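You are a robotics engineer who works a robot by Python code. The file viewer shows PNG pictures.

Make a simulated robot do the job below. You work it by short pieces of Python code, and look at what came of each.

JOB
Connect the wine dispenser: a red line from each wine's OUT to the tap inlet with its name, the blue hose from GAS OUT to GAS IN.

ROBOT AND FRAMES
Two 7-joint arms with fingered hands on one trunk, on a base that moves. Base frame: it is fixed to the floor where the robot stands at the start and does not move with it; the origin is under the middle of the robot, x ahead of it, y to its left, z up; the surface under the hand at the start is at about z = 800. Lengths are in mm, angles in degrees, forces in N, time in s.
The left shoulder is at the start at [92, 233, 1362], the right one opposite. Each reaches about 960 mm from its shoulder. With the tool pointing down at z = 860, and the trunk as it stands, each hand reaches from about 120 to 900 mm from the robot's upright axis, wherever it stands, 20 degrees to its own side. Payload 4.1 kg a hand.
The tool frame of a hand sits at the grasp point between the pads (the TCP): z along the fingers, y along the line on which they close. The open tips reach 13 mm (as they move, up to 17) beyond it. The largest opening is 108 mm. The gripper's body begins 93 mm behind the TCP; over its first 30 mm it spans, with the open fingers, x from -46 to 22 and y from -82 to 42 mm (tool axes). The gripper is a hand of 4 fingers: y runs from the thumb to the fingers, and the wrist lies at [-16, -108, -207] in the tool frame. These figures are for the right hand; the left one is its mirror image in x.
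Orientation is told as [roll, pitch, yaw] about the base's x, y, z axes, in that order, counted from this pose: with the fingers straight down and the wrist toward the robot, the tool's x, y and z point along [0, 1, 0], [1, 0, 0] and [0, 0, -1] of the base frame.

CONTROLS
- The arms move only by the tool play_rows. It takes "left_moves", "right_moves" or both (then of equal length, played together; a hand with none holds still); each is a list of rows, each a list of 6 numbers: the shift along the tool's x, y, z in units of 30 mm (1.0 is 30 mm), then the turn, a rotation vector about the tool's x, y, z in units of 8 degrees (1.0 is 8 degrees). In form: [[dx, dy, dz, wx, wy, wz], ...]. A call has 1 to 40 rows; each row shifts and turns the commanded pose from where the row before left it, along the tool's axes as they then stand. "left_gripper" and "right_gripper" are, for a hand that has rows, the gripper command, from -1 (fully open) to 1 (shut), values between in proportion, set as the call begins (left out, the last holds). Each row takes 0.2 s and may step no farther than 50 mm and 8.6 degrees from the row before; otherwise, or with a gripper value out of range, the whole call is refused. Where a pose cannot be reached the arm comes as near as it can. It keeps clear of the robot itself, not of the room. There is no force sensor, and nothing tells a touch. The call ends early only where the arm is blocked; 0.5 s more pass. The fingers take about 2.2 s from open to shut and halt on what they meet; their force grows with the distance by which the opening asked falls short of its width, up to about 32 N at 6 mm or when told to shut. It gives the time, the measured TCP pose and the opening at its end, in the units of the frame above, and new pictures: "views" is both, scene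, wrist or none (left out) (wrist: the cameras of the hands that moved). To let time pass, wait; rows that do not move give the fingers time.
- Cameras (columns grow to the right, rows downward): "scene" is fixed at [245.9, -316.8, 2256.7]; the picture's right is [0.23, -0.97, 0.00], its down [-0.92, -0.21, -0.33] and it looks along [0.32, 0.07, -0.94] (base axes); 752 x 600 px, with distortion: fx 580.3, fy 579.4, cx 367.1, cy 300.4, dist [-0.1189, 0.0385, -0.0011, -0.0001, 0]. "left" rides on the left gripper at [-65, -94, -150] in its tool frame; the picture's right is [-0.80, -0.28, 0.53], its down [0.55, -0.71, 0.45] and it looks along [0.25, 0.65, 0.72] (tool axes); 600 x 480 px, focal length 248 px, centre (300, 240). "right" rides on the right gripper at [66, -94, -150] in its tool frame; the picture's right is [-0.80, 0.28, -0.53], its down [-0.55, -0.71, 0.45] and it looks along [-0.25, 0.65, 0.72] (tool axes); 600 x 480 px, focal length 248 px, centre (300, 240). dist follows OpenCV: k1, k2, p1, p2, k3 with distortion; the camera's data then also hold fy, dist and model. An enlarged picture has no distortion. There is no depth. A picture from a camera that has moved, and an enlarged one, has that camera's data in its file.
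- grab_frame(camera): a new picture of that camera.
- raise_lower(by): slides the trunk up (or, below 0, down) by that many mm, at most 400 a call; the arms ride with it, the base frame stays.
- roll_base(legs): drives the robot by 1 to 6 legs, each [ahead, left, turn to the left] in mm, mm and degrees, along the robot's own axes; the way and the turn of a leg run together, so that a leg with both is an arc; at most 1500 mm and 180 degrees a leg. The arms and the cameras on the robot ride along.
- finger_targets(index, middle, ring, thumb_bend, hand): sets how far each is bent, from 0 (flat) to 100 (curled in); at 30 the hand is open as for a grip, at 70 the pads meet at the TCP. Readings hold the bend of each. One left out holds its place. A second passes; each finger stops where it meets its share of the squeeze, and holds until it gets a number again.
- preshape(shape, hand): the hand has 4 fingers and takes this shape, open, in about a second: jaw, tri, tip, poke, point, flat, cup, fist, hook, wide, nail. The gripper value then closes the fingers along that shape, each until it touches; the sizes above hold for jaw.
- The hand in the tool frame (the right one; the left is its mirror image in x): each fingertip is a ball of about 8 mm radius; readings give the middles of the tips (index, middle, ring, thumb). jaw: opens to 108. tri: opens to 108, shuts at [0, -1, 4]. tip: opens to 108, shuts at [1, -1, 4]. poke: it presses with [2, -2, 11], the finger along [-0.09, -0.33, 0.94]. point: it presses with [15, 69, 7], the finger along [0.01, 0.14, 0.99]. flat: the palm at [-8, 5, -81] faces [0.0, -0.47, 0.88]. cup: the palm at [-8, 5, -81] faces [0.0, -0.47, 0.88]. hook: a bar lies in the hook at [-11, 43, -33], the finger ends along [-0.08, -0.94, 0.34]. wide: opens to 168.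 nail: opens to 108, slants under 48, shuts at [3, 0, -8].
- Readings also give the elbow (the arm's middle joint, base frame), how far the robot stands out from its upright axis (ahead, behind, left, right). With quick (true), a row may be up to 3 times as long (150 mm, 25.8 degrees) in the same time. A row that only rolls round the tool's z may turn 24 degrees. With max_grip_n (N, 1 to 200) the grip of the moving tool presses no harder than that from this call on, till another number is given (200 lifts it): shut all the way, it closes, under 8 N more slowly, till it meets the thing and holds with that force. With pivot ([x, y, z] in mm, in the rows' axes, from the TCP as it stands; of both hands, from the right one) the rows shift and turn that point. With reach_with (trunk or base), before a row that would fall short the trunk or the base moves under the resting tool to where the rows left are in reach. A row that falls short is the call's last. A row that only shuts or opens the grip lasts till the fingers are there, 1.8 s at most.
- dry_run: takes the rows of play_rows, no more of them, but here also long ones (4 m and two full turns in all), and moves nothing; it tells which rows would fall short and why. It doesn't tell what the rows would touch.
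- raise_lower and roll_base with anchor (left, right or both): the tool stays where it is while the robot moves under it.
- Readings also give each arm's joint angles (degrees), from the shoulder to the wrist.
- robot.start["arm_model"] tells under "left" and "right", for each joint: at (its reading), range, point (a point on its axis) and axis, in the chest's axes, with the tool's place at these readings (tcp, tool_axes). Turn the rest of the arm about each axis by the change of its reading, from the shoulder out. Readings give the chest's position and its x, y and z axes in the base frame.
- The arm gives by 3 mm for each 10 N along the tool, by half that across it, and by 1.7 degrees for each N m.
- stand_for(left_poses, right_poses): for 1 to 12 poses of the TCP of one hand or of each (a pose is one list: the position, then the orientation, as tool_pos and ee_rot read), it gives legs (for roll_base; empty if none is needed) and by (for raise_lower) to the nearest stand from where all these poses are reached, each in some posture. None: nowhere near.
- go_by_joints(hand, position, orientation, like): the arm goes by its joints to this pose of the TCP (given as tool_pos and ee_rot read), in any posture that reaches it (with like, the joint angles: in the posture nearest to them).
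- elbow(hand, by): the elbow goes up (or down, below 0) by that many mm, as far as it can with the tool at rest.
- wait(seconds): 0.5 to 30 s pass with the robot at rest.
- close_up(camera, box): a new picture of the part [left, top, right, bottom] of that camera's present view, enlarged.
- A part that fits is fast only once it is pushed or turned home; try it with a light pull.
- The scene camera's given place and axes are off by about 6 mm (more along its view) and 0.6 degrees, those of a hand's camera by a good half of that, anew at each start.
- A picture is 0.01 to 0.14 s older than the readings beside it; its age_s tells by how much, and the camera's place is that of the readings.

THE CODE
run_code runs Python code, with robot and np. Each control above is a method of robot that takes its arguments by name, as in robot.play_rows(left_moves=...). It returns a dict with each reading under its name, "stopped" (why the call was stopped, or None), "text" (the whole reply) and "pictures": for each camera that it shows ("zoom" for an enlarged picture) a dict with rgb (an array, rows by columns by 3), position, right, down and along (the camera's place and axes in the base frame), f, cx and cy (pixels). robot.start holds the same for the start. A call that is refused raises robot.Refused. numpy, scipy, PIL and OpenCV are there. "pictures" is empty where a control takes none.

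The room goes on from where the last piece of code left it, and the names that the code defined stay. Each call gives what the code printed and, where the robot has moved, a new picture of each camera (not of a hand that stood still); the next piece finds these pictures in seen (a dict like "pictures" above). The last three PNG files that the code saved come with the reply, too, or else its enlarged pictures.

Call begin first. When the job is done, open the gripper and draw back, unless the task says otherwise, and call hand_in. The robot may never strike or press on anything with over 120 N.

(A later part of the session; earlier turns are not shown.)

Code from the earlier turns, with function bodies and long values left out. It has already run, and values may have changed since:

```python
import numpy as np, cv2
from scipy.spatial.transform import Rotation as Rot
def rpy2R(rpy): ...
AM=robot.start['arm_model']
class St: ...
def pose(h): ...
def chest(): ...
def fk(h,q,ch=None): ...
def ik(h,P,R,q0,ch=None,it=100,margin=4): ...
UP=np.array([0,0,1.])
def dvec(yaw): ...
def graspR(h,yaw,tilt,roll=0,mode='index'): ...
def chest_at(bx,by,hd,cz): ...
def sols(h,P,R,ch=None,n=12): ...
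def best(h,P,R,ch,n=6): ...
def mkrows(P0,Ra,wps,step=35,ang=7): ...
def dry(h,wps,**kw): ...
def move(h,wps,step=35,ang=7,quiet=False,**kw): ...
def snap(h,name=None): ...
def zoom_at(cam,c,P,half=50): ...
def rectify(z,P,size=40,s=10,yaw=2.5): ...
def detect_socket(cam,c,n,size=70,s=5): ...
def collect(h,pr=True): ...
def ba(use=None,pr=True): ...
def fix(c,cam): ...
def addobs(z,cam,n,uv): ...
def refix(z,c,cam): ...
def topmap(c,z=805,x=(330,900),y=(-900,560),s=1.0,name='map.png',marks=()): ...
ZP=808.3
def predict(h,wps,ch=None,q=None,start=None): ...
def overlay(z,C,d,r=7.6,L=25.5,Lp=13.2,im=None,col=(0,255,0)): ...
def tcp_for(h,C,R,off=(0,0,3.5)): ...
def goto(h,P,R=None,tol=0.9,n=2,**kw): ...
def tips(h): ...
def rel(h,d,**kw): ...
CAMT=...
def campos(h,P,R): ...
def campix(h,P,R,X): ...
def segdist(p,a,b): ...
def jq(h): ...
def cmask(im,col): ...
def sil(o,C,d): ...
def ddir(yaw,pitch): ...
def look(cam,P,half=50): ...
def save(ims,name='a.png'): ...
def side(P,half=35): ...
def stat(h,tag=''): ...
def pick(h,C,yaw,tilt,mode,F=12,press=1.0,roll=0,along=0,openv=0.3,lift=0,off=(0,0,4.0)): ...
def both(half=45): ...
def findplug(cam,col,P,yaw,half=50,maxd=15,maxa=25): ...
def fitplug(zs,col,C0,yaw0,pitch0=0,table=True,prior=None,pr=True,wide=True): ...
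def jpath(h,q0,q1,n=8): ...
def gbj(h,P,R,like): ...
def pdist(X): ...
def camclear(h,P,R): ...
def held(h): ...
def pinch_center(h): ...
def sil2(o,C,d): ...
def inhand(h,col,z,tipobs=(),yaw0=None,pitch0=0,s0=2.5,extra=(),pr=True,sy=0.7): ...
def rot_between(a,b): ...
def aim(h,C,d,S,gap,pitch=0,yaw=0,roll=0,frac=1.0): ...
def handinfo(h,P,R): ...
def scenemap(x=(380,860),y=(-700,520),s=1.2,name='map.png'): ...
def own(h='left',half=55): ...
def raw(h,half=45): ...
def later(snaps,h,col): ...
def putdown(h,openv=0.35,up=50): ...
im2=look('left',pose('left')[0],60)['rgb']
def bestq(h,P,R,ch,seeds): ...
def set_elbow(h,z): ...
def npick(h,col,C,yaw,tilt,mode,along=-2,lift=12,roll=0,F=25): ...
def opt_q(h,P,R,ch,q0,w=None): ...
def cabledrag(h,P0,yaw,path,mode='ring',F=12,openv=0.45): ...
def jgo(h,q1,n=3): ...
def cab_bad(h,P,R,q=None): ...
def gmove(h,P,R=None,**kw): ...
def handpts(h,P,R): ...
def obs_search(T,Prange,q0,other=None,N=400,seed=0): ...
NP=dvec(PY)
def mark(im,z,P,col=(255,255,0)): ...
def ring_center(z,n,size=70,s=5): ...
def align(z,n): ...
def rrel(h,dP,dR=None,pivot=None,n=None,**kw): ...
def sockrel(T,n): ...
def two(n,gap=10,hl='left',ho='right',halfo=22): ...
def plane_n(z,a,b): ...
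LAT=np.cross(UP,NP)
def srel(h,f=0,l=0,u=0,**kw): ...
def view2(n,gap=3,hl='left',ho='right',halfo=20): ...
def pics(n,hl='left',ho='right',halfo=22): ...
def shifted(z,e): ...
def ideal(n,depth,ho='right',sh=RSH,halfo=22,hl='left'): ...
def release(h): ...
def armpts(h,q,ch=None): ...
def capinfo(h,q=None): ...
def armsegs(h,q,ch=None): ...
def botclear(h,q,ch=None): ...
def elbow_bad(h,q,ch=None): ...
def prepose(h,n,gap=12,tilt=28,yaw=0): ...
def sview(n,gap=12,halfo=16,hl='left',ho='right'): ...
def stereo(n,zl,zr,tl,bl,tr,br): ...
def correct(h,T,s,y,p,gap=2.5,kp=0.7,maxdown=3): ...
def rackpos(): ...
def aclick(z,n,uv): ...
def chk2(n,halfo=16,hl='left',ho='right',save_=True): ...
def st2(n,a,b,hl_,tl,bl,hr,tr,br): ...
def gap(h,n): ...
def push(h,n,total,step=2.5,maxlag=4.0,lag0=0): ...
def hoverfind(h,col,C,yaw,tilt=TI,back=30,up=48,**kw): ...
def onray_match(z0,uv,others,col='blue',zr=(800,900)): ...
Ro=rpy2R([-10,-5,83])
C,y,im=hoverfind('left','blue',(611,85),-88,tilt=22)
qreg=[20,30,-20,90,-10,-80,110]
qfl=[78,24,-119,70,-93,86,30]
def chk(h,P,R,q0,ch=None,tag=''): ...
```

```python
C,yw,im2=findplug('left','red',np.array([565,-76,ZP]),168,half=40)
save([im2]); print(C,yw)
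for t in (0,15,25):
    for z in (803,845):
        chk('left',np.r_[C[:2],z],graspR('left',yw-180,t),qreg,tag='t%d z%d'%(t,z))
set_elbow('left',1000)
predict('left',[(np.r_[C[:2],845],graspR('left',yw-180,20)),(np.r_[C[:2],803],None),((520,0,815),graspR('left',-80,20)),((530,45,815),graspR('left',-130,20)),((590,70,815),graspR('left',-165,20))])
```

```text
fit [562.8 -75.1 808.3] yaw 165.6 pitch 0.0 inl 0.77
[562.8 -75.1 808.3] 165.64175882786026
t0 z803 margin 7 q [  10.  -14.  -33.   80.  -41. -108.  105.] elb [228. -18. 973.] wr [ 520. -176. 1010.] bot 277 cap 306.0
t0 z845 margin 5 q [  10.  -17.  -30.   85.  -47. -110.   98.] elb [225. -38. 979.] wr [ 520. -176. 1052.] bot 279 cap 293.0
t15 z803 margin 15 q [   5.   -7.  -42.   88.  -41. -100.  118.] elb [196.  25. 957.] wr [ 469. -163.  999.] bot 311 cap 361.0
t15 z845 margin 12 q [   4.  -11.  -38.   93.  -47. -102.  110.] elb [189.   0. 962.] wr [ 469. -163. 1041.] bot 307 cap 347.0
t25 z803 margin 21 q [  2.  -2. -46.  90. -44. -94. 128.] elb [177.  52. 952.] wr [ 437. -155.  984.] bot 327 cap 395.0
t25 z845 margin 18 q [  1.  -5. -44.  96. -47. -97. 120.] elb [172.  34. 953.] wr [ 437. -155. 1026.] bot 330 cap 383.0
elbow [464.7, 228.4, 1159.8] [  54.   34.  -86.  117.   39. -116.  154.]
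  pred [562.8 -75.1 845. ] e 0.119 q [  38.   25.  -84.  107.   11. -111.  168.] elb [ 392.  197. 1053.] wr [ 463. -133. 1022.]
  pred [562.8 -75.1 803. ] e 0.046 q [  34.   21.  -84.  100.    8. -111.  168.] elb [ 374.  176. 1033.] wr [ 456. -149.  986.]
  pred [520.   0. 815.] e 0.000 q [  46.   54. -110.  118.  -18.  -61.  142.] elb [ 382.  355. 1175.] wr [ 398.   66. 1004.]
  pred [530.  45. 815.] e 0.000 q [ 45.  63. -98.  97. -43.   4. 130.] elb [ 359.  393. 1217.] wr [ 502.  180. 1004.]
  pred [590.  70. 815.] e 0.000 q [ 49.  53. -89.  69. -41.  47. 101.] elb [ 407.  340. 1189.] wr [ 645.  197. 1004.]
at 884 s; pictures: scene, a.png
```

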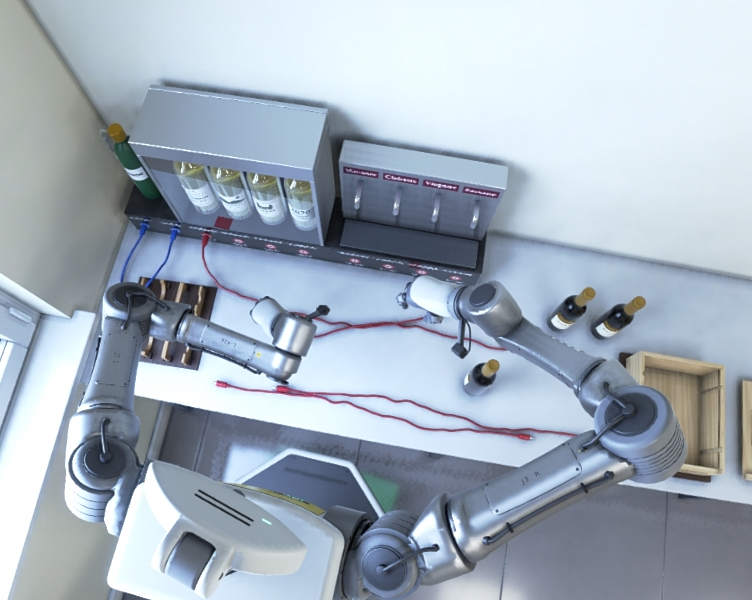

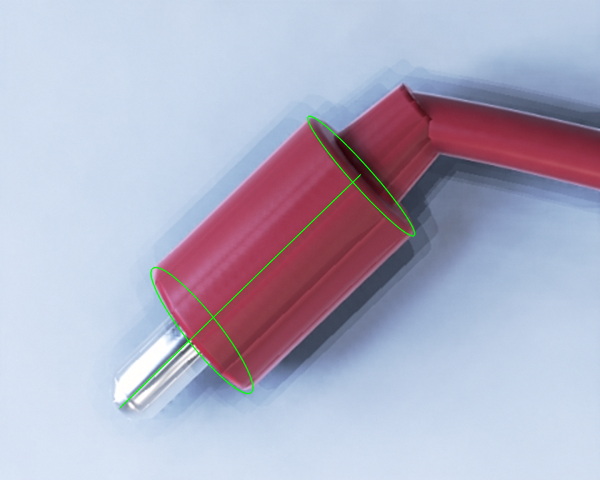

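```python
gmove('left',(570,-30,870),graspR('left',-70,20))
set_elbow('left',960)
predict('left',[(np.r_[C[:2],845],graspR('left',yw-180,22)),(np.r_[C[:2],803],None),((520,0,815),graspR('left',-80,22)),((530,45,815),graspR('left',-130,22)),((590,70,815),graspR('left',-160,22))])
```

```text
left at [570.5 -30.5 869.4] err [ 0.5 -0.5 -0.6] w 36.2 q [  50.   50. -103.  123.   -4.  -74.  141.] elb [412.2, 329.5, 1183.5] bot 437 t 886.9
elbow [162.4, 182.0, 960.6] [ -1.  16. -38. 119. -12. -75.  69.]
  pred [562.8 -75.1 845. ] e 0.000 q [ -2. -13. -36.  93. -54. -92. 112.] elb [153. -14. 965.] wr [ 446. -157. 1031.]
  pred [562.8 -75.1 803. ] e 0.000 q [ -3. -12. -35.  87. -53. -88. 118.] elb [151.  -6. 962.] wr [ 446. -157.  989.]
  pred [520.   0. 815.] e 0.000 q [ -6.  30. -43. 118.  -6. -57.  71.] elb [122. 267. 992.] wr [ 397.   72. 1001.]
  pred [530.  45. 815.] e 0.001 q [ 28.  62. -72. 113.  54. -23.  27.] elb [ 298.  402. 1166.] wr [ 506.  185. 1001.]
  pred [590.  70. 815.] e 0.000 q [ 48.  54. -77.  88. 117. -44. -46.] elb [ 403.  349. 1202.] wr [ 640.  203. 1001.]
at 889 s; pictures: scene, left
```

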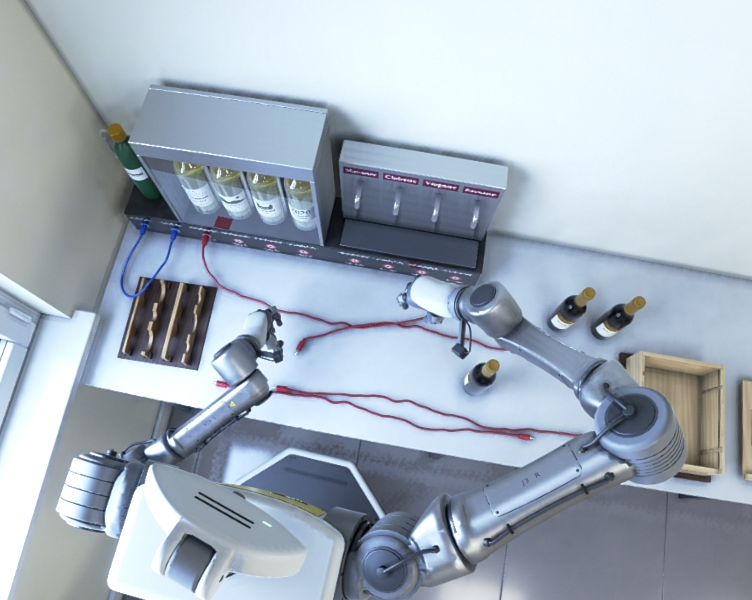

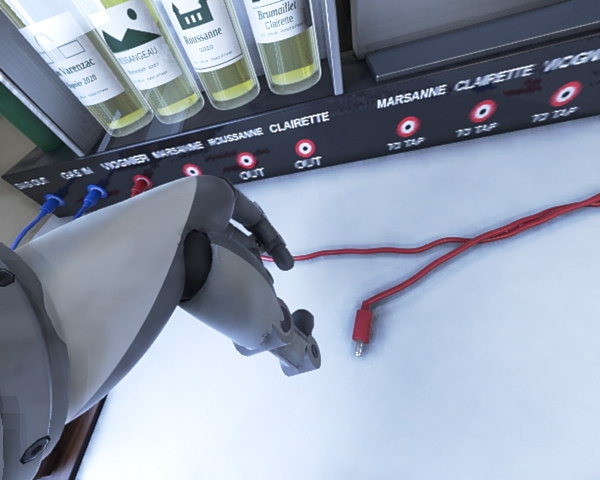

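```python
hy=yw-180
print(dry('left',[(np.r_[C[:2],845],graspR('left',hy,22)),(np.r_[C[:2],803],None)])[:600])
gmove('left',np.r_[C[:2],858]-dvec(hy)*25,graspR('left',hy,22))
C,yw,im2=findplug('left','red',C,yw); hy=yw-180
npick('left','red',C,hy,22,'index',along=0)
save([im2,raw('left')['z']['rgb']])
```

```text
every row is in reach
left fingertips at the last pose, as now bent (base frame): [[567.0, -51.0, 811.0], [535.0, -73.0, 847.0], [515.0, -72.0, 849.0], [552.0, -100.0, 811.0]]
left at [538.7 -69.8 856.9] err [ 0.1 -0.9 -1.1] w 36.2 q [   2.   -2.  -48.  102.  -44. -105.  120.] elb [174.6, 57.2, 951.4] bot 341 t 892.3
fit [563.9 -74.9 808.3] yaw 166.2 pitch 0.0 inl 0.85
left at [566.7 -76.7 835.7] err [ 0.7 -1.3 -0. ] w 36.2 q [   6.   -2.  -47.   95.  -40. -103.  124.] elb [199.4, 57.7, 955.1] bot 329 t 893.2
left at [566.1 -75.4 806.4] err [ 0.1  0.  -0.3] ang 0.5 w 36.2 q [  5.  -1. -48.  91. -40. -99. 127.] elb [194.2, 60.1, 955.8] t 894.3
closed t 897.5 pos [565.3 -75.3 801.6] w 11.1 idx [-3.  12.4 -7.4] mid [  9.2  -3.  -59.8] thb [ -1.5 -14.6  -9.3] bend [72.0, 99.0, 100.0, 30.0]
held 26.2
at 899 s; pictures: scene, left, a.png
```

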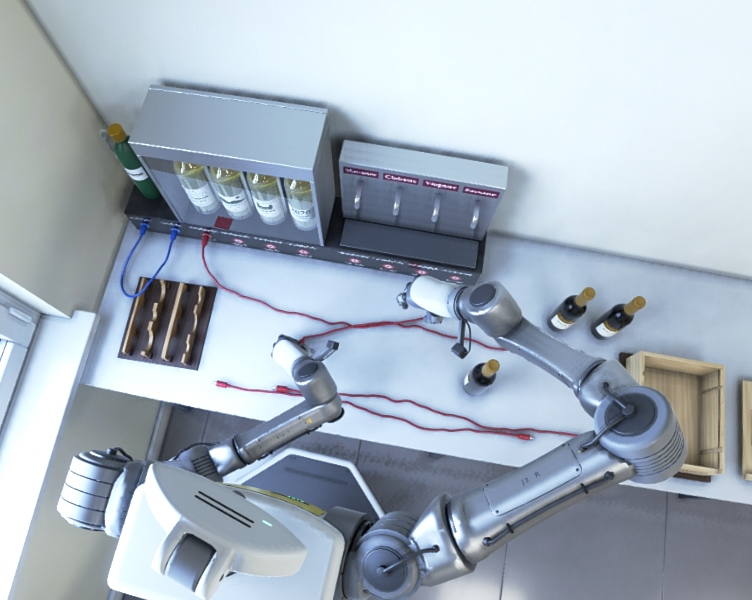

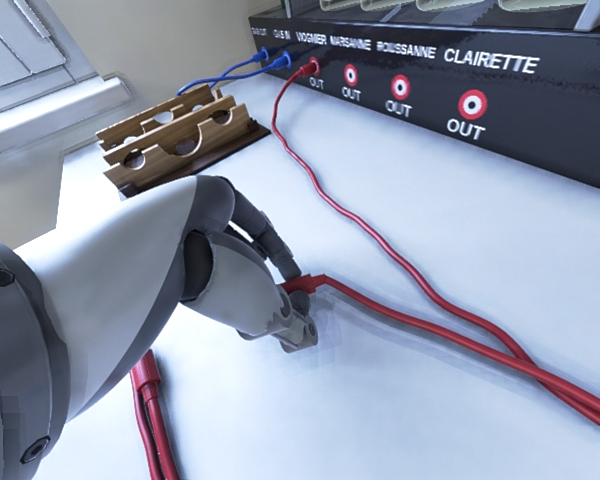

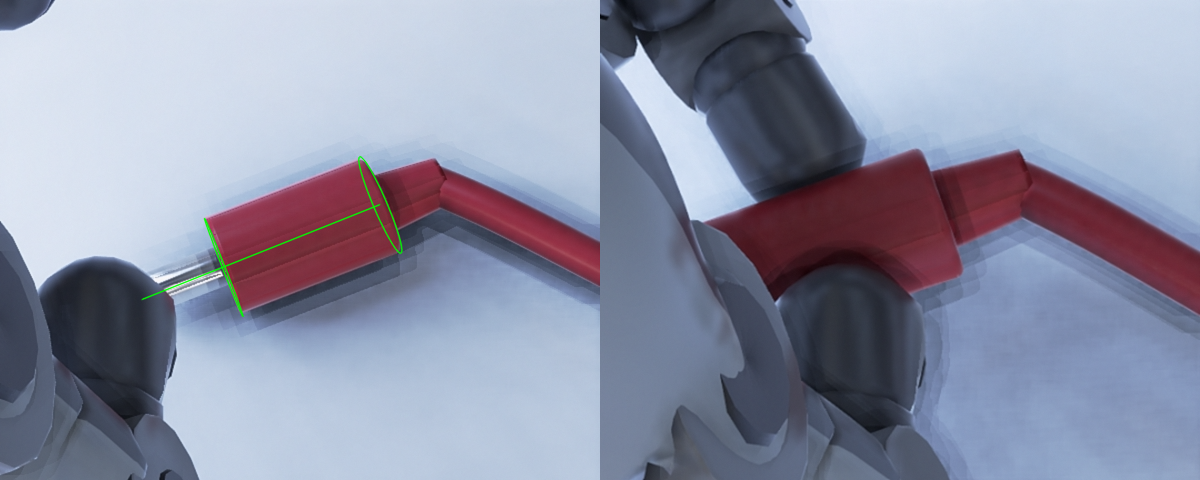

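```python
for P,y_ in [((530,0,818),-80),((530,45,818),-120),((585,68,816),-155)]:
    gmove('left',P,graspR('left',y_,22)); print(held('left')); assert held('left')>22
putdown('left',up=55)
z=scenemap(x=(360,860),y=(-850,250),s=1.3)
```

```text
left at [530.9   0.4 818.6] err [0.9 0.4 0.6] w 8.6 q [  4.  42. -55. 118.  -9. -56.  90.] elb [183.8, 328.8, 1032.7] bot 491 t 905.4
26.2
left at [530.5  44.6 818. ] err [ 0.5 -0.4  0. ] w 8.9 q [ 27.  63. -77. 113.  24. -20.  60.] elb [288.9, 408.0, 1168.5] bot 536 t 908.9
24.9
left at [584.5  68.4 815.9] err [-0.5  0.4 -0.1] w 8.4 q [  76.   50. -139.   90.   34.   27.   56.] elb [476.0, 301.9, 1301.7] bot 561 t 911.2
22.700000000000003
at 915 s; pictures: scene, left, map.png
```

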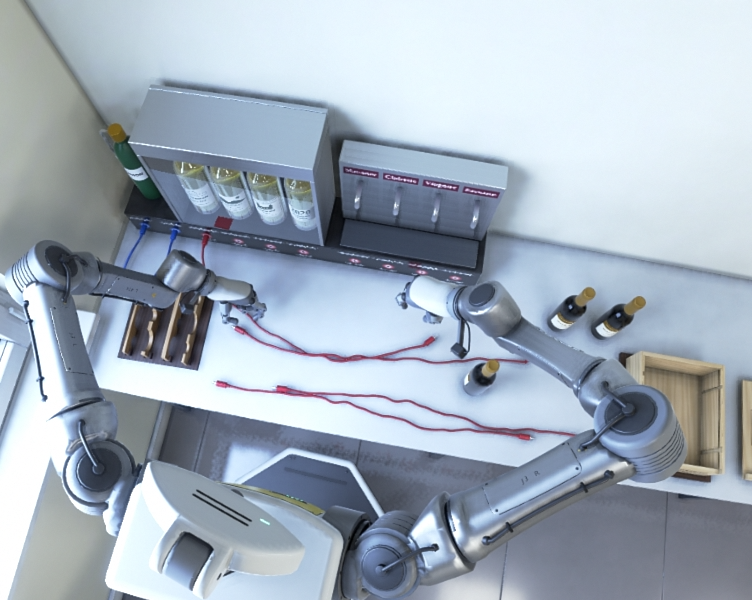

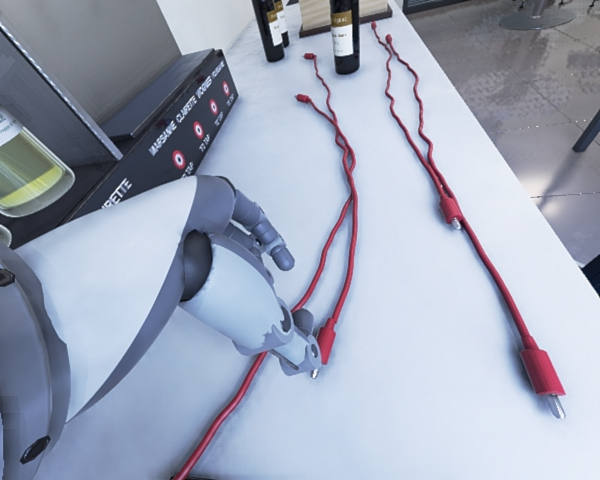

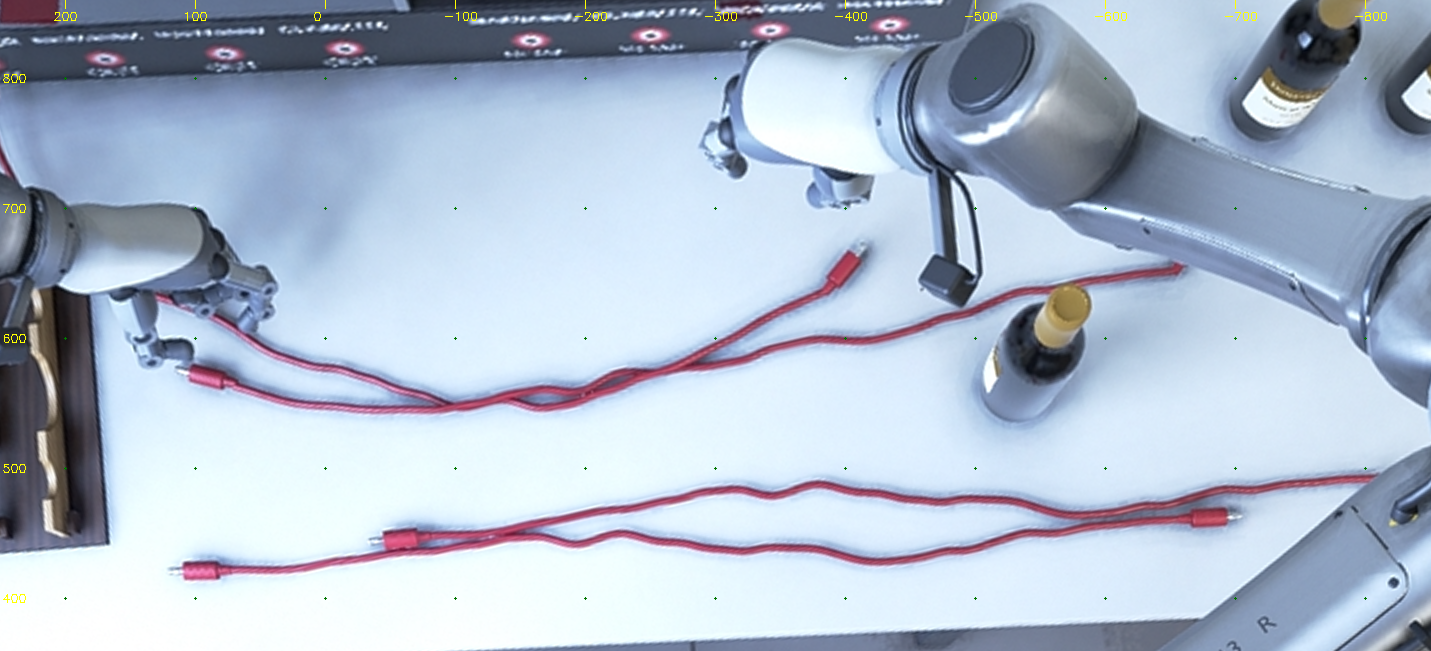

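```python
gmove('left',(590,60,980),graspR('left',-155,10))
q1=opt_q('left',(570,60,960),graspR('left',72,26),None,qfl); print(q1)
jpath('left',jq('left'),q1[1],n=9)
```

```text
left at [590.1  59.5 981. ] err [ 0.1 -0.5  1. ] w 35.5 q [  92.   67. -136.  112.   14.   11.   71.] elb [429.3, 351.6, 1428.2] bot 553 t 920.3
(np.float64(26.308420069107726), array([  89.9,   31.1, -120.3,   80.2,  -67. ,   88.7,   46.3]))
  tcp [587.  61. 981.] elb [ 430.  354. 1428.] wr [ 588.  181. 1182.] cam [ 512.  130. 1140.] 553
  tcp [576.  26. 984.] elb [ 451.  333. 1421.] wr [ 603.  150. 1181.] cam [ 518.  122. 1136.] 518
  tcp [558.   3. 983.] elb [ 470.  310. 1414.] wr [ 615.  117. 1179.] cam [ 528.  117. 1130.] 495
  tcp [539.  -6. 977.] elb [ 487.  286. 1406.] wr [ 624.   84. 1175.] cam [ 543.  112. 1125.] 486
  tcp [525.  -2. 969.] elb [ 502.  262. 1398.] wr [ 631.   52. 1170.] cam [ 562.  104. 1120.] 490
  tcp [520.  11. 960.] elb [ 516.  236. 1389.] wr [ 635.   20. 1164.] cam [ 585.   93. 1117.] 503
  tcp [527.  28. 954.] elb [ 526.  209. 1380.] wr [ 638.  -12. 1156.] cam [ 610.   76. 1117.] 506
  tcp [544.  46. 954.] elb [ 535.  182. 1370.] wr [ 640.  -43. 1148.] cam [ 635.   53. 1119.] 475
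  tcp [570.  60. 960.] elb [ 541.  154. 1360.] wr [ 640.  -74. 1139.] cam [ 657.   24. 1123.] 445
at 920 s; pictures: scene, left
```

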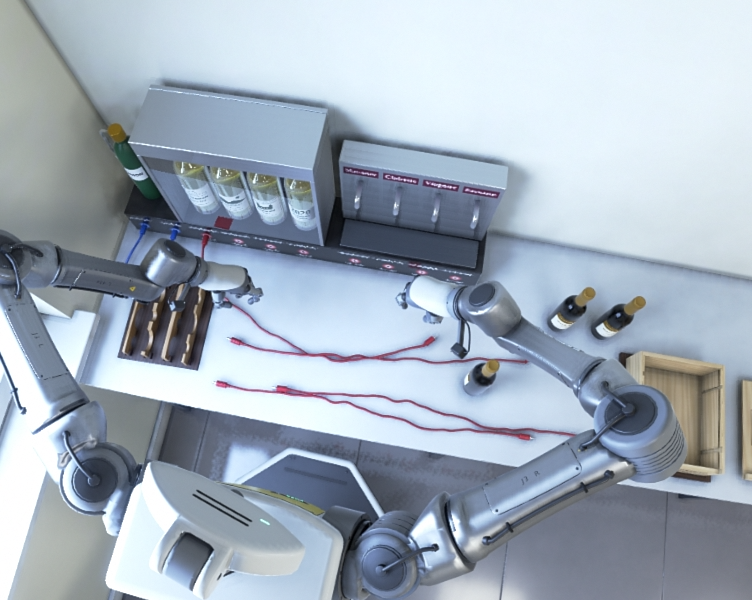

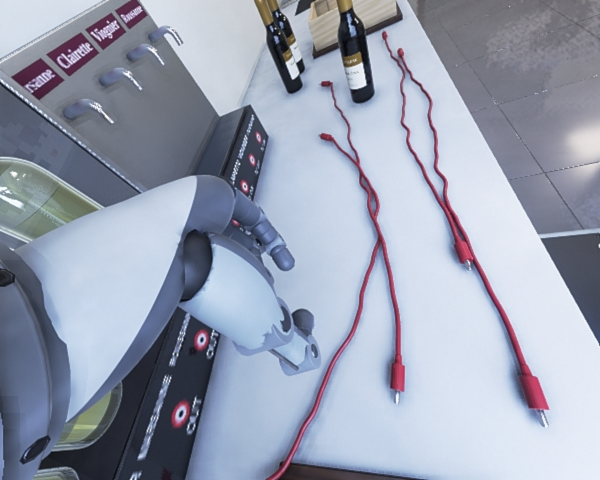

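```python
jgo('left',q1[1],4)
for yo in (-170,-260,-300,-350):
    q,e=ik('right',np.array([705,yo,885.]),Ro,np.array([77,33,-116,80,-8,5,78.]))
    pts=fk('right',q)[2]; print(yo,e.round(3),q.round(),pts[3].round(),pts[5].round(),round(botclear('right',q)),(np.array([705,yo,885.])+Ro@CAMT['right'][0]).round())
    chk('right',(705,yo,885),Ro,[77,33,-116,80,-8,5,78])
C,y,im=hoverfind('left','red',(570,91),72,tilt=26); save([im])
```

```text
[  92.   59. -132.  106.   -8.   30.   66.] [557.8   2.7 983.8] [466.7, 314.7, 1415.3] None
[  91.   49. -128.   97.  -27.   49.   59.] [524.7  -2.8 964.9] [499.6, 264.2, 1396.6] None
[  91.   41. -124.   90.  -47.   69.   53.] [526.1  27.5 950.4] [521.4, 210.1, 1377.3] None
[  90.   32. -120.   81.  -67.   88.   47.] [571.3  59.3 952. ] [539.2, 154.2, 1356.3] None
-170 0.0 [  75.   38. -114.   81.  -10.    7.   76.] [ 515. -519. 1277.] [ 670. -292. 1081.] 104 [ 602. -264. 1013.]
 margin 57 q [ 61.  38. -87.  72. -66.  26. 115.] elb [ 486. -539. 1208.] wr [ 670. -292. 1081.] bot 76 cap 66.0
-260 0.0 [  71.   48. -111.   83.  -12.   14.   71.] [ 483. -583. 1277.] [ 670. -382. 1081.] 57 [ 602. -354. 1013.]
 margin 67 q [ 55.  47. -80.  75. -61.  30. 104.] elb [ 448. -598. 1203.] wr [ 670. -382. 1081.] bot 47 cap 87.0
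-300 0.0 [  69.   52. -110.   82.  -13.   17.   68.] [ 467. -607. 1277.] [ 670. -422. 1081.] 43 [ 602. -394. 1013.]
 margin 70 q [ 49.  49. -71.  74. -65.  37. 101.] elb [ 422. -618. 1185.] wr [ 670. -422. 1081.] bot 42 cap 93.0
-350 0.001 [  66.   56. -108.   81.  -13.   22.   65.] [ 447. -632. 1277.] [ 670. -472. 1082.] 42 [ 602. -444. 1013.]
 margin 71 q [ 47.  53. -70.  73. -59.  39.  93.] elb [ 405. -641. 1191.] wr [ 670. -472. 1081.] bot 56 cap 109.0
left at [560.6  60.8 857.7] err [-0.1 -1.7  1.4] w 35.5 q [  81.   26. -122.   72.  -71.   83.   46.] elb [538.7, 136.1, 1285.8] bot 428 t 929.5
fit [534.   91.8 808.3] yaw 82.0 pitch 0.0 inl 0.77
Traceback (most recent call last):
  File "code127", line 6, in <module>
    C,y,im=hoverfind('left','red',(570,91),72,tilt=26); save([im])
           ~~~~~~~~~^^^^^^^^^^^^^^^^^^^^^^^^^^^^^^^^^^
  File "code87", line 3, in hoverfind
    C=np.r_[C[:2],ZP]; gmove(h,C-dvec(yaw)*back+[0,0,up],graspR(h,yaw,tilt)); return findplug(h,col,C,yaw,**kw)
                                                                                     ~~~~~~~~^^^^^^^^^^^^^^^^^^
  File "code33", line 6, in findplug
    save([im]); raise RuntimeError('bad fit')
                ^^^^^^^^^^^^^^^^^^^^^^^^^^^^^
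RuntimeError: bad fit
at 929 s; pictures: scene, left, a.png
```

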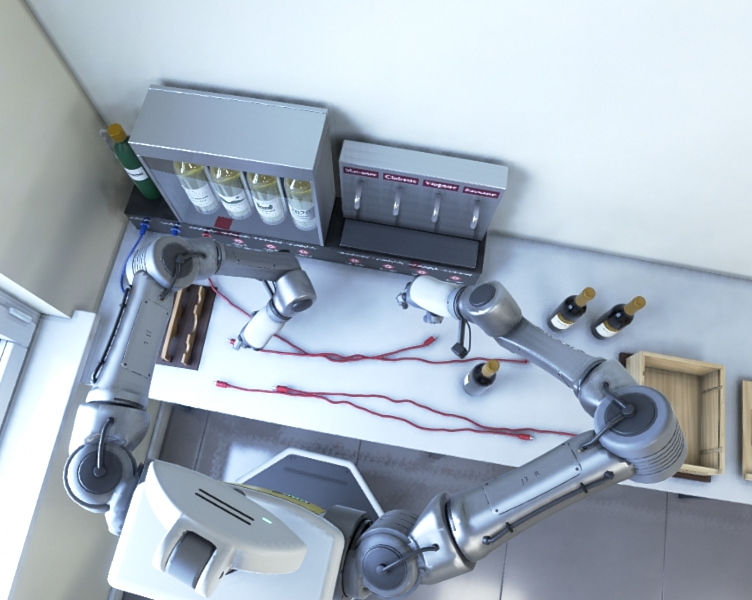

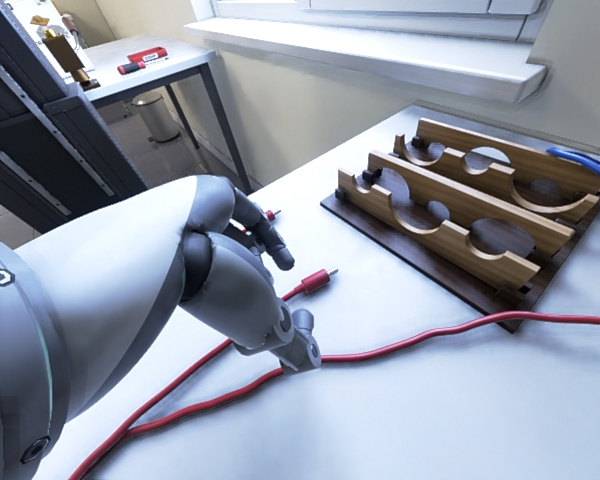

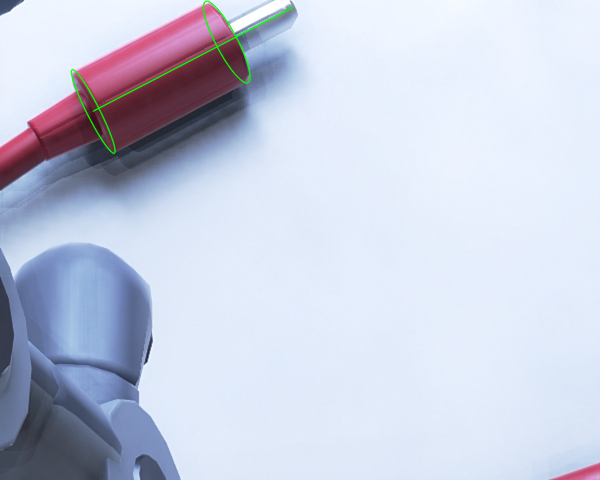

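```python
C,y,im=hoverfind('left','red',(534,92),82,tilt=26); save([im])
def armdist(ql=None,qr=None):
    ql=jq('left') if ql is None else ql; qr=jq('right') if qr is None else qr
    best=1e9
    for a,b in armsegs('left',ql,None):
        for t in np.linspace(0,1,12):
            X=a+(b-a)*t
            for c,d in armsegs('right',qr,None): best=min(best,segdist(X,c,d))
    return best
P,R=prepose('left','Rout',14,28,0)
wps=[((540,95,860),graspR('left',80,26)),((660,90,870),graspR('left',40,27)),(P+[-10,0,8],R)]
predict('left',[(np.r_[C[:2],803],graspR('left',y,26))]+wps)
ql=opt_q('left',P,R,None,qfl)[1]
for yo in (-170,-200,-230):
    q,e=ik('right',np.array([705,yo,890.]),Ro,np.array([85,45,-125,90,-8,5,78.])); print(yo,round(botclear('right',q)),round(armdist(ql,q)),q.round())
```

```text
left at [529.4  64.6 859.4] err [-0.4  2.3  3.1] w 35.5 q [  79.   29. -121.   75.  -67.   82.   54.] elb [534.6, 162.6, 1279.6] bot 443 t 930.4
fit [535.3  91.8 808.3] yaw 81.4 pitch 0.0 inl 0.69
  pred [535.3  91.8 803. ] e 0.000 q [  73.   26. -123.   66.  -69.   80.   47.] elb [ 524.  158. 1237.] wr [627. -28. 982.]
  pred [540.  95. 860.] e 0.000 q [  79.   31. -122.   74.  -69.   82.   49.] elb [ 532.  174. 1285.] wr [ 628.  -27. 1039.]
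  pred [660.  90. 870.] e 0.000 q [  86.   23. -127.   68.  -87.   81.   21.] elb [ 544.  114. 1309.] wr [ 646.  -63. 1047.]
  pred [755.   66.7 843. ] e 0.000 q [  87.   19. -133.   66. -108.   63.    3.] elb [ 545.   91. 1306.] wr [ 644.  -42. 1018.]
-170 108 176 [  76.   38. -115.   82.   -7.    7.   74.]
-200 92 202 [  75.   42. -114.   83.   -8.    9.   73.]
-230 76 227 [  73.   45. -113.   84.   -9.   11.   71.]
at 930 s; pictures: scene, left, a.png
```

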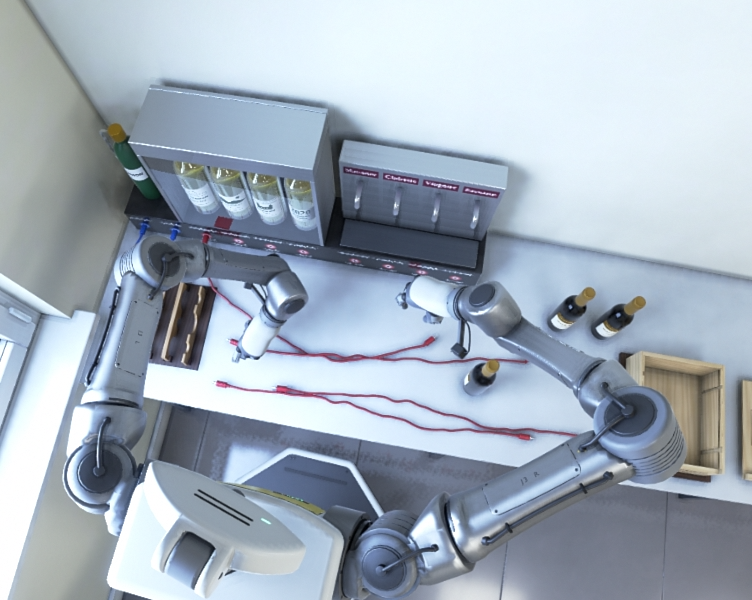

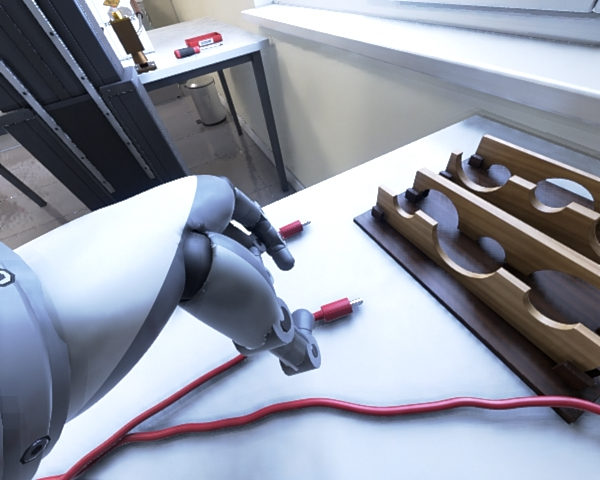

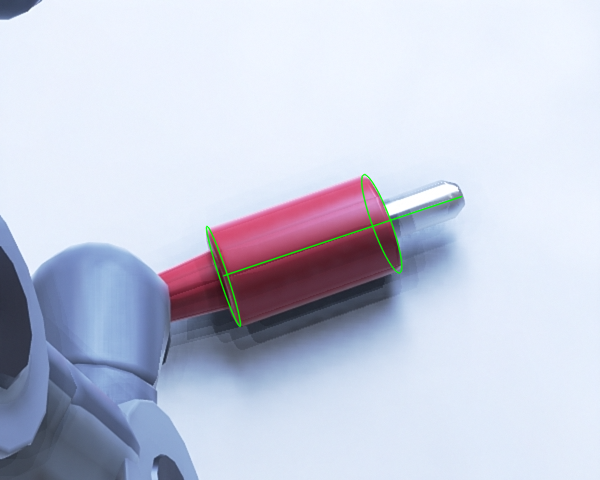

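```python
gmove('right',(660,-230,1000),rpy2R([-5,-5,75]))
gmove('right',(700,-188,890),Ro,minbot=85)
npick('left','red',C,y,26,'index',along=-3)
snaps=[raw('left')]
def carry(h,wps,P,R):
    for p_,r_ in wps:
        gmove(h,p_,r_,seg=110,sang=30,step=28); snaps.append(raw(h)); print('held',round(held(h),1)); assert held(h)>21.5
    goto(h,P,R)
carry('left',wps,P,R)
a,b=chk2('Rout',halfo=22)
A=[];_=later(snaps,'left','red'); print(capinfo('left'))
```

```text
right at [ 660.7 -230.4 1000. ] err [ 0.7 -0.4  0. ] w 35.5 q [  90.   54. -123.  106.   -3.    1.   82.] elb [486.2, -584.1, 1399.5] bot 155 t 933.4
right at [ 699.7 -187.2  890.8] err [-0.3  0.8  0.8] w 35.5 q [  76.   42. -115.   86.   -6.    5.   71.] elb [510.9, -538.0, 1289.0] bot 101 t 935.5
left at [536.7  91.8 833.7] err [ 1.5  0.2 -2.2] w 35.5 q [  77.   30. -122.   72.  -69.   81.   50.] elb [527.3, 166.6, 1264.1] bot 465 t 936.5
left at [534.9  93.1 805.7] err [-0.3  1.5 -1.2] ang 0.3 w 35.5 q [  74.   28. -123.   68.  -70.   80.   48.] elb [525.9, 160.8, 1239.3] t 938.6
closed t 941.7 pos [534.3  92.8 800.7] w 11.4 idx [-4.  12.2 -8.2] mid [  9.9  -3.6 -62.2] thb [ -0.7 -14.3  -8.7] bend [72.0, 100.0, 100.0, 30.0]
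held 23.4
left at [535.4  94.7 858.4] err [-4.6 -0.3 -1.6] w 10.2 q [  79.   32. -122.   76.  -70.   82.   50.] elb [529.5, 178.8, 1285.8] bot 470 t 944.8
held 23.4
left at [661.3  91.  870.1] err [1.3 1.  0.1] w 10.3 q [  86.   23. -127.   69.  -87.   81.   22.] elb [543.2, 114.5, 1311.7] bot 442 t 947.1
held 23.4
left at [754.5  66.7 841.5] err [-0.5  0.  -1.5] w 9.6 q [  85.   23. -127.   69. -114.   67.    2.] elb [544.3, 114.4, 1299.8] bot 461 t 949.4
held 23.9
left at [763.9  68.5 835.2] err [-1.1  1.8  0.2] ang 0.2 w 9.5 q [  84.   22. -127.   66. -114.   66.    0.] elb [541.2, 109.8, 1291.1] t 951.7
held 23.4 t 943.9 inhand cost 2.0 yaw 75.7 pitch 8.5 C_tool [-4.  -0.7 -7.9] reltilt 17.6 relyaw -5.7 pinch s -1.7 tip [543.2 116.7 825.1]
held 23.4 t 944.8 inhand cost 2.6 yaw 81.0 pitch -2.0 C_tool [-2.3 -0.6 -7.9] reltilt 27.8 relyaw 1.0 pinch s -0.3 tip [539.8 118.9 865.6]
held 23.4 t 947.1 inhand cost 3.7 yaw 43.2 pitch -2.3 C_tool [-0.5 -1.  -5. ] reltilt 29.2 relyaw 3.1 pinch s -0.1 tip [679.5 106.8 873.7]
held 23.9 t 949.4 inhand cost 6.1 yaw -1.3 pitch 3.0 C_tool [-2.5 -1.1 -3.8] reltilt 24.8 relyaw -1.3 pinch s -1.6 tip [780.9  65.  847.4]
(array([ 744. ,  -36.8, 1064.7]), np.float64(43.911346378770546))
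at 952 s; pictures: scene, right, left, a.png
```

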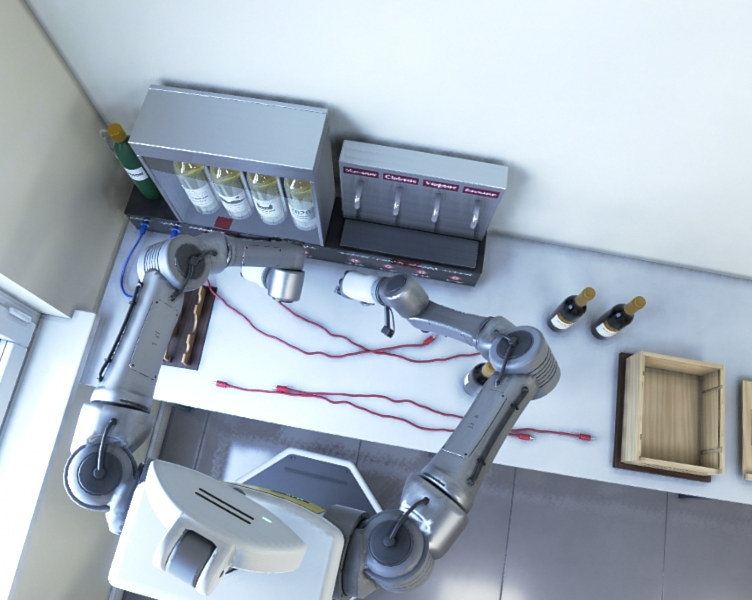

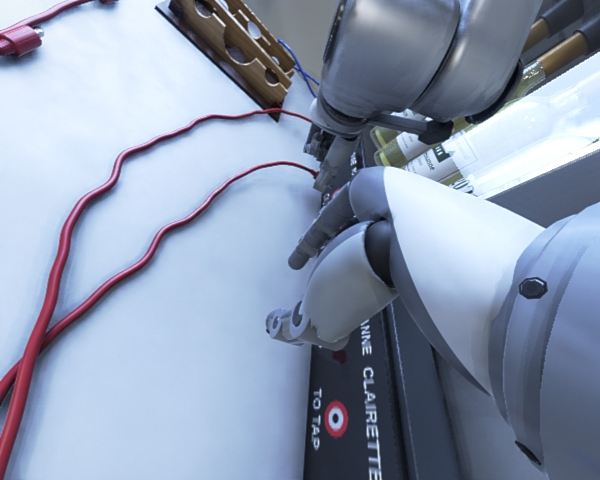

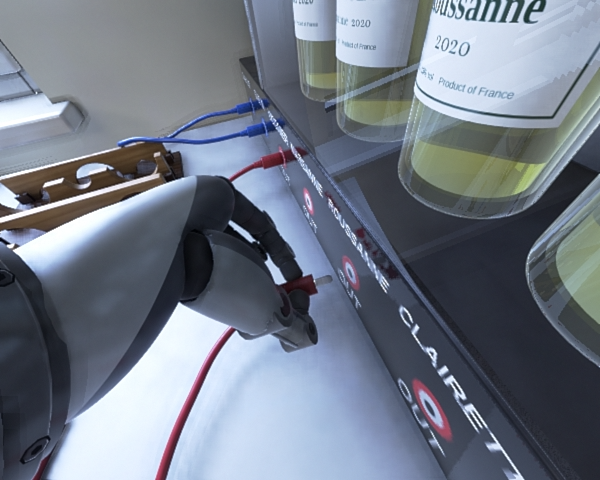

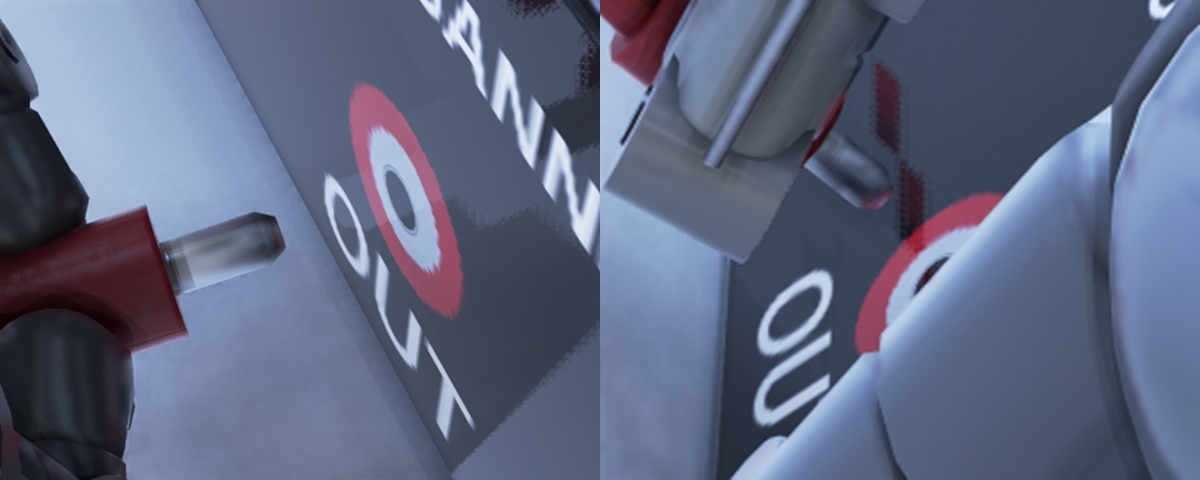

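```python
def obs_turn(h,du,dv):
    # turn the camera about its own centre; the target moves by -du,-dv degrees in the picture
    c=fix(snap(h),h); r=np.array(c['right']);d=np.array(c['down'])
    dR=Rot.from_rotvec(np.radians(du)*d-np.radians(dv)*r).as_matrix()
    rrel(h,[0,0,0],dR=dR,pivot=np.array(c['position'])); print(pose(h)[0],round(botclear(h,jq(h))),round(armdist()))
obs_turn('right',4,5)
a,b=chk2('Rout',halfo=22); print(held('left'))
```

```text
[ 716.  -200.5  898.2] 100 202
23.9
at 953 s; pictures: scene, right, a.png
```

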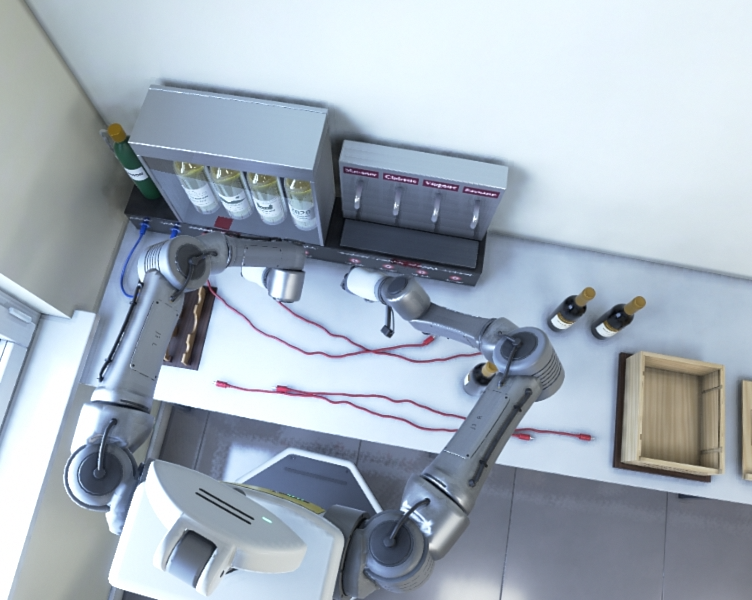

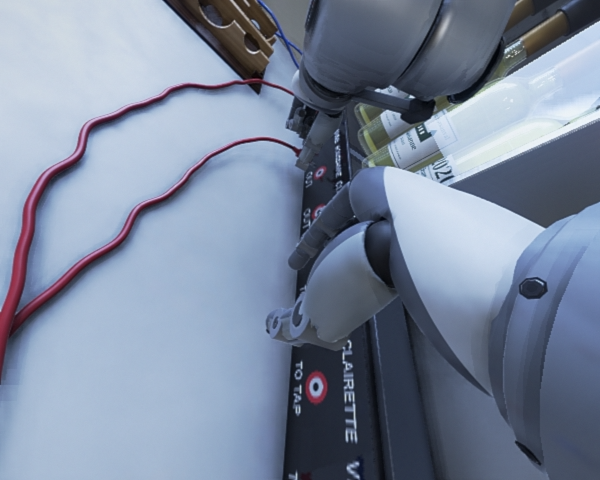

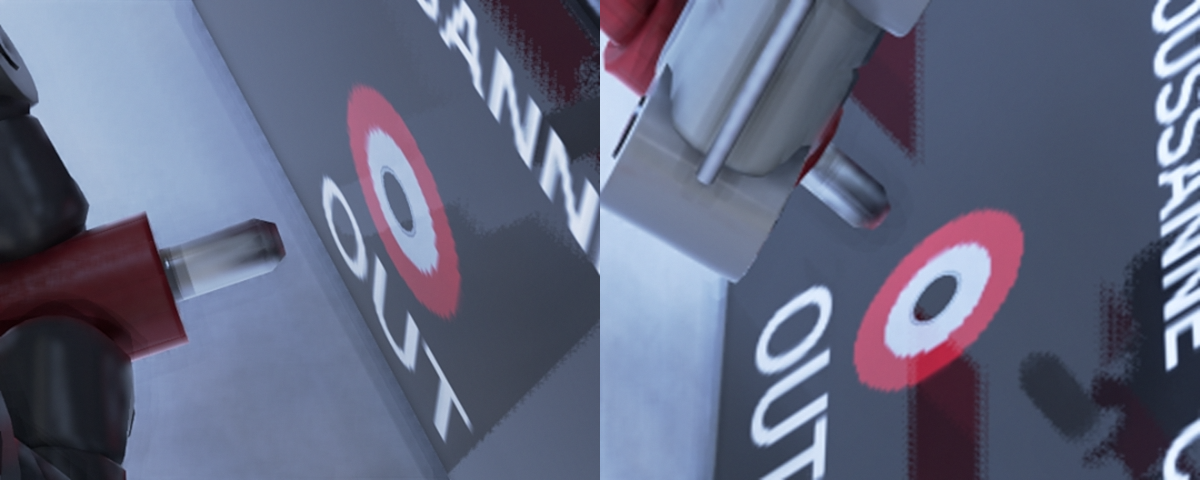

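```python
T,s,y,p=st2('Rout',a,b,(397,201),(281,240),(0,327),(336,298),(277,213),(82,58))
def hinfo(h,n):
    P,R=pose(h); print('gap %.1f cam %.1f tilt %.1f'%(gap(h,n),pdist(P+R@CAMT[h][0]),np.degrees(np.arcsin(R[:,2]@NP))),'yaw %.1f'%(np.degrees(np.arcsin(-R[:,1]@NP))*(1 if h=='left' else -1)),'cap %.0f'%capinfo(h)[1],'held %.1f'%held(h))
hinfo('left','Rout')
correct('left',T,s,y*0.5,np.clip(p,-3,1.5),gap=2.5)
a,b=chk2('Rout',halfo=20); hinfo('left','Rout')
```

```text
tip gap,left,up [15.1 -1.2  3.2] [0.4, 0.4] yaw -9.5 pitch 11.2
gap 40.7 cam 57.7 tilt 28.0 yaw -2.5 cap 45 held 23.9
gap 28.7 cam 37.4 tilt 26.9 yaw 0.7 cap 24 held 23.8
at 954 s; pictures: scene, left, a.png
```

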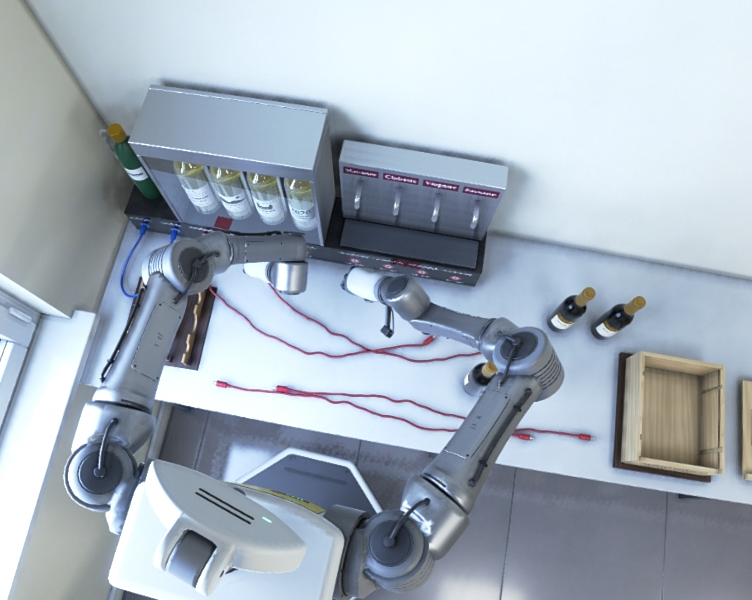

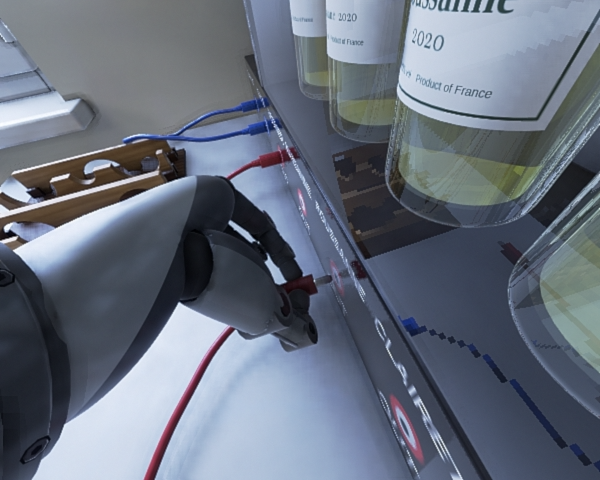

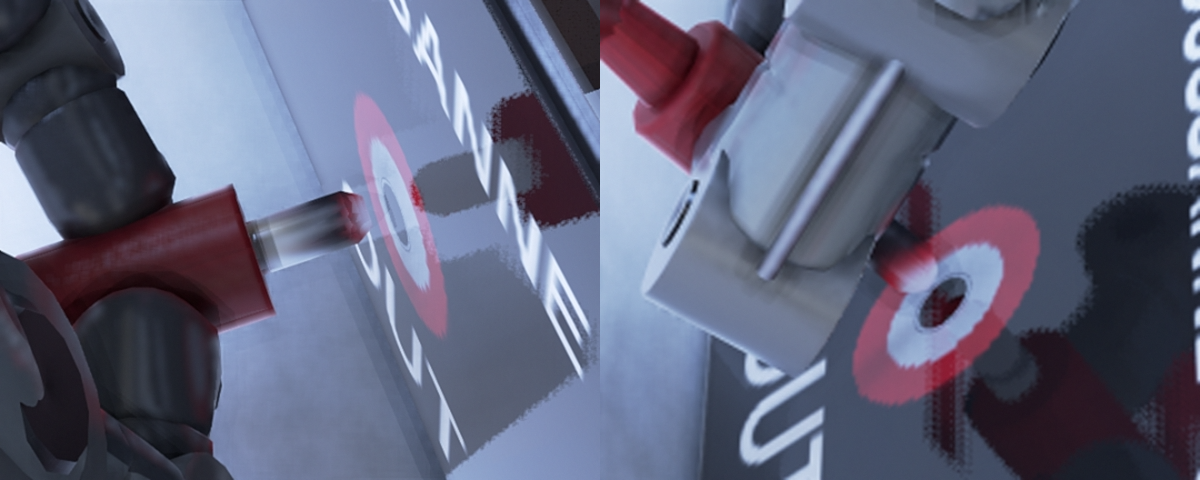

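```python
T,s,y,p=st2('Rout',a,b,(397,209),(366,214),(0,322),(344,302),(322,277),(68,70))
dR=Rot.from_rotvec(LAT*np.radians(-0.8)-UP*np.radians(0.7)).as_matrix()
srel('left',s[0]-1.5,-s[1],-s[2],dR=dR,pivot=T)
A=[pics('Rout',halfo=20)]; hinfo('left','Rout')
srel('left',6.5,0,0.4); A.append(pics('Rout',halfo=20)); hinfo('left','Rout')
save(A)
```

```text
tip gap,left,up [ 3.5  0.9 -0.3] [0.3, 0.3] yaw -6.2 pitch 8.5
gap 26.0 cam 38.4 tilt 27.9 yaw 0.2 cap 25 held 24.6
gap 21.5 cam 33.4 tilt 27.8 yaw 0.3 cap 20 held 22.8
at 955 s; pictures: scene, left, a.png
```

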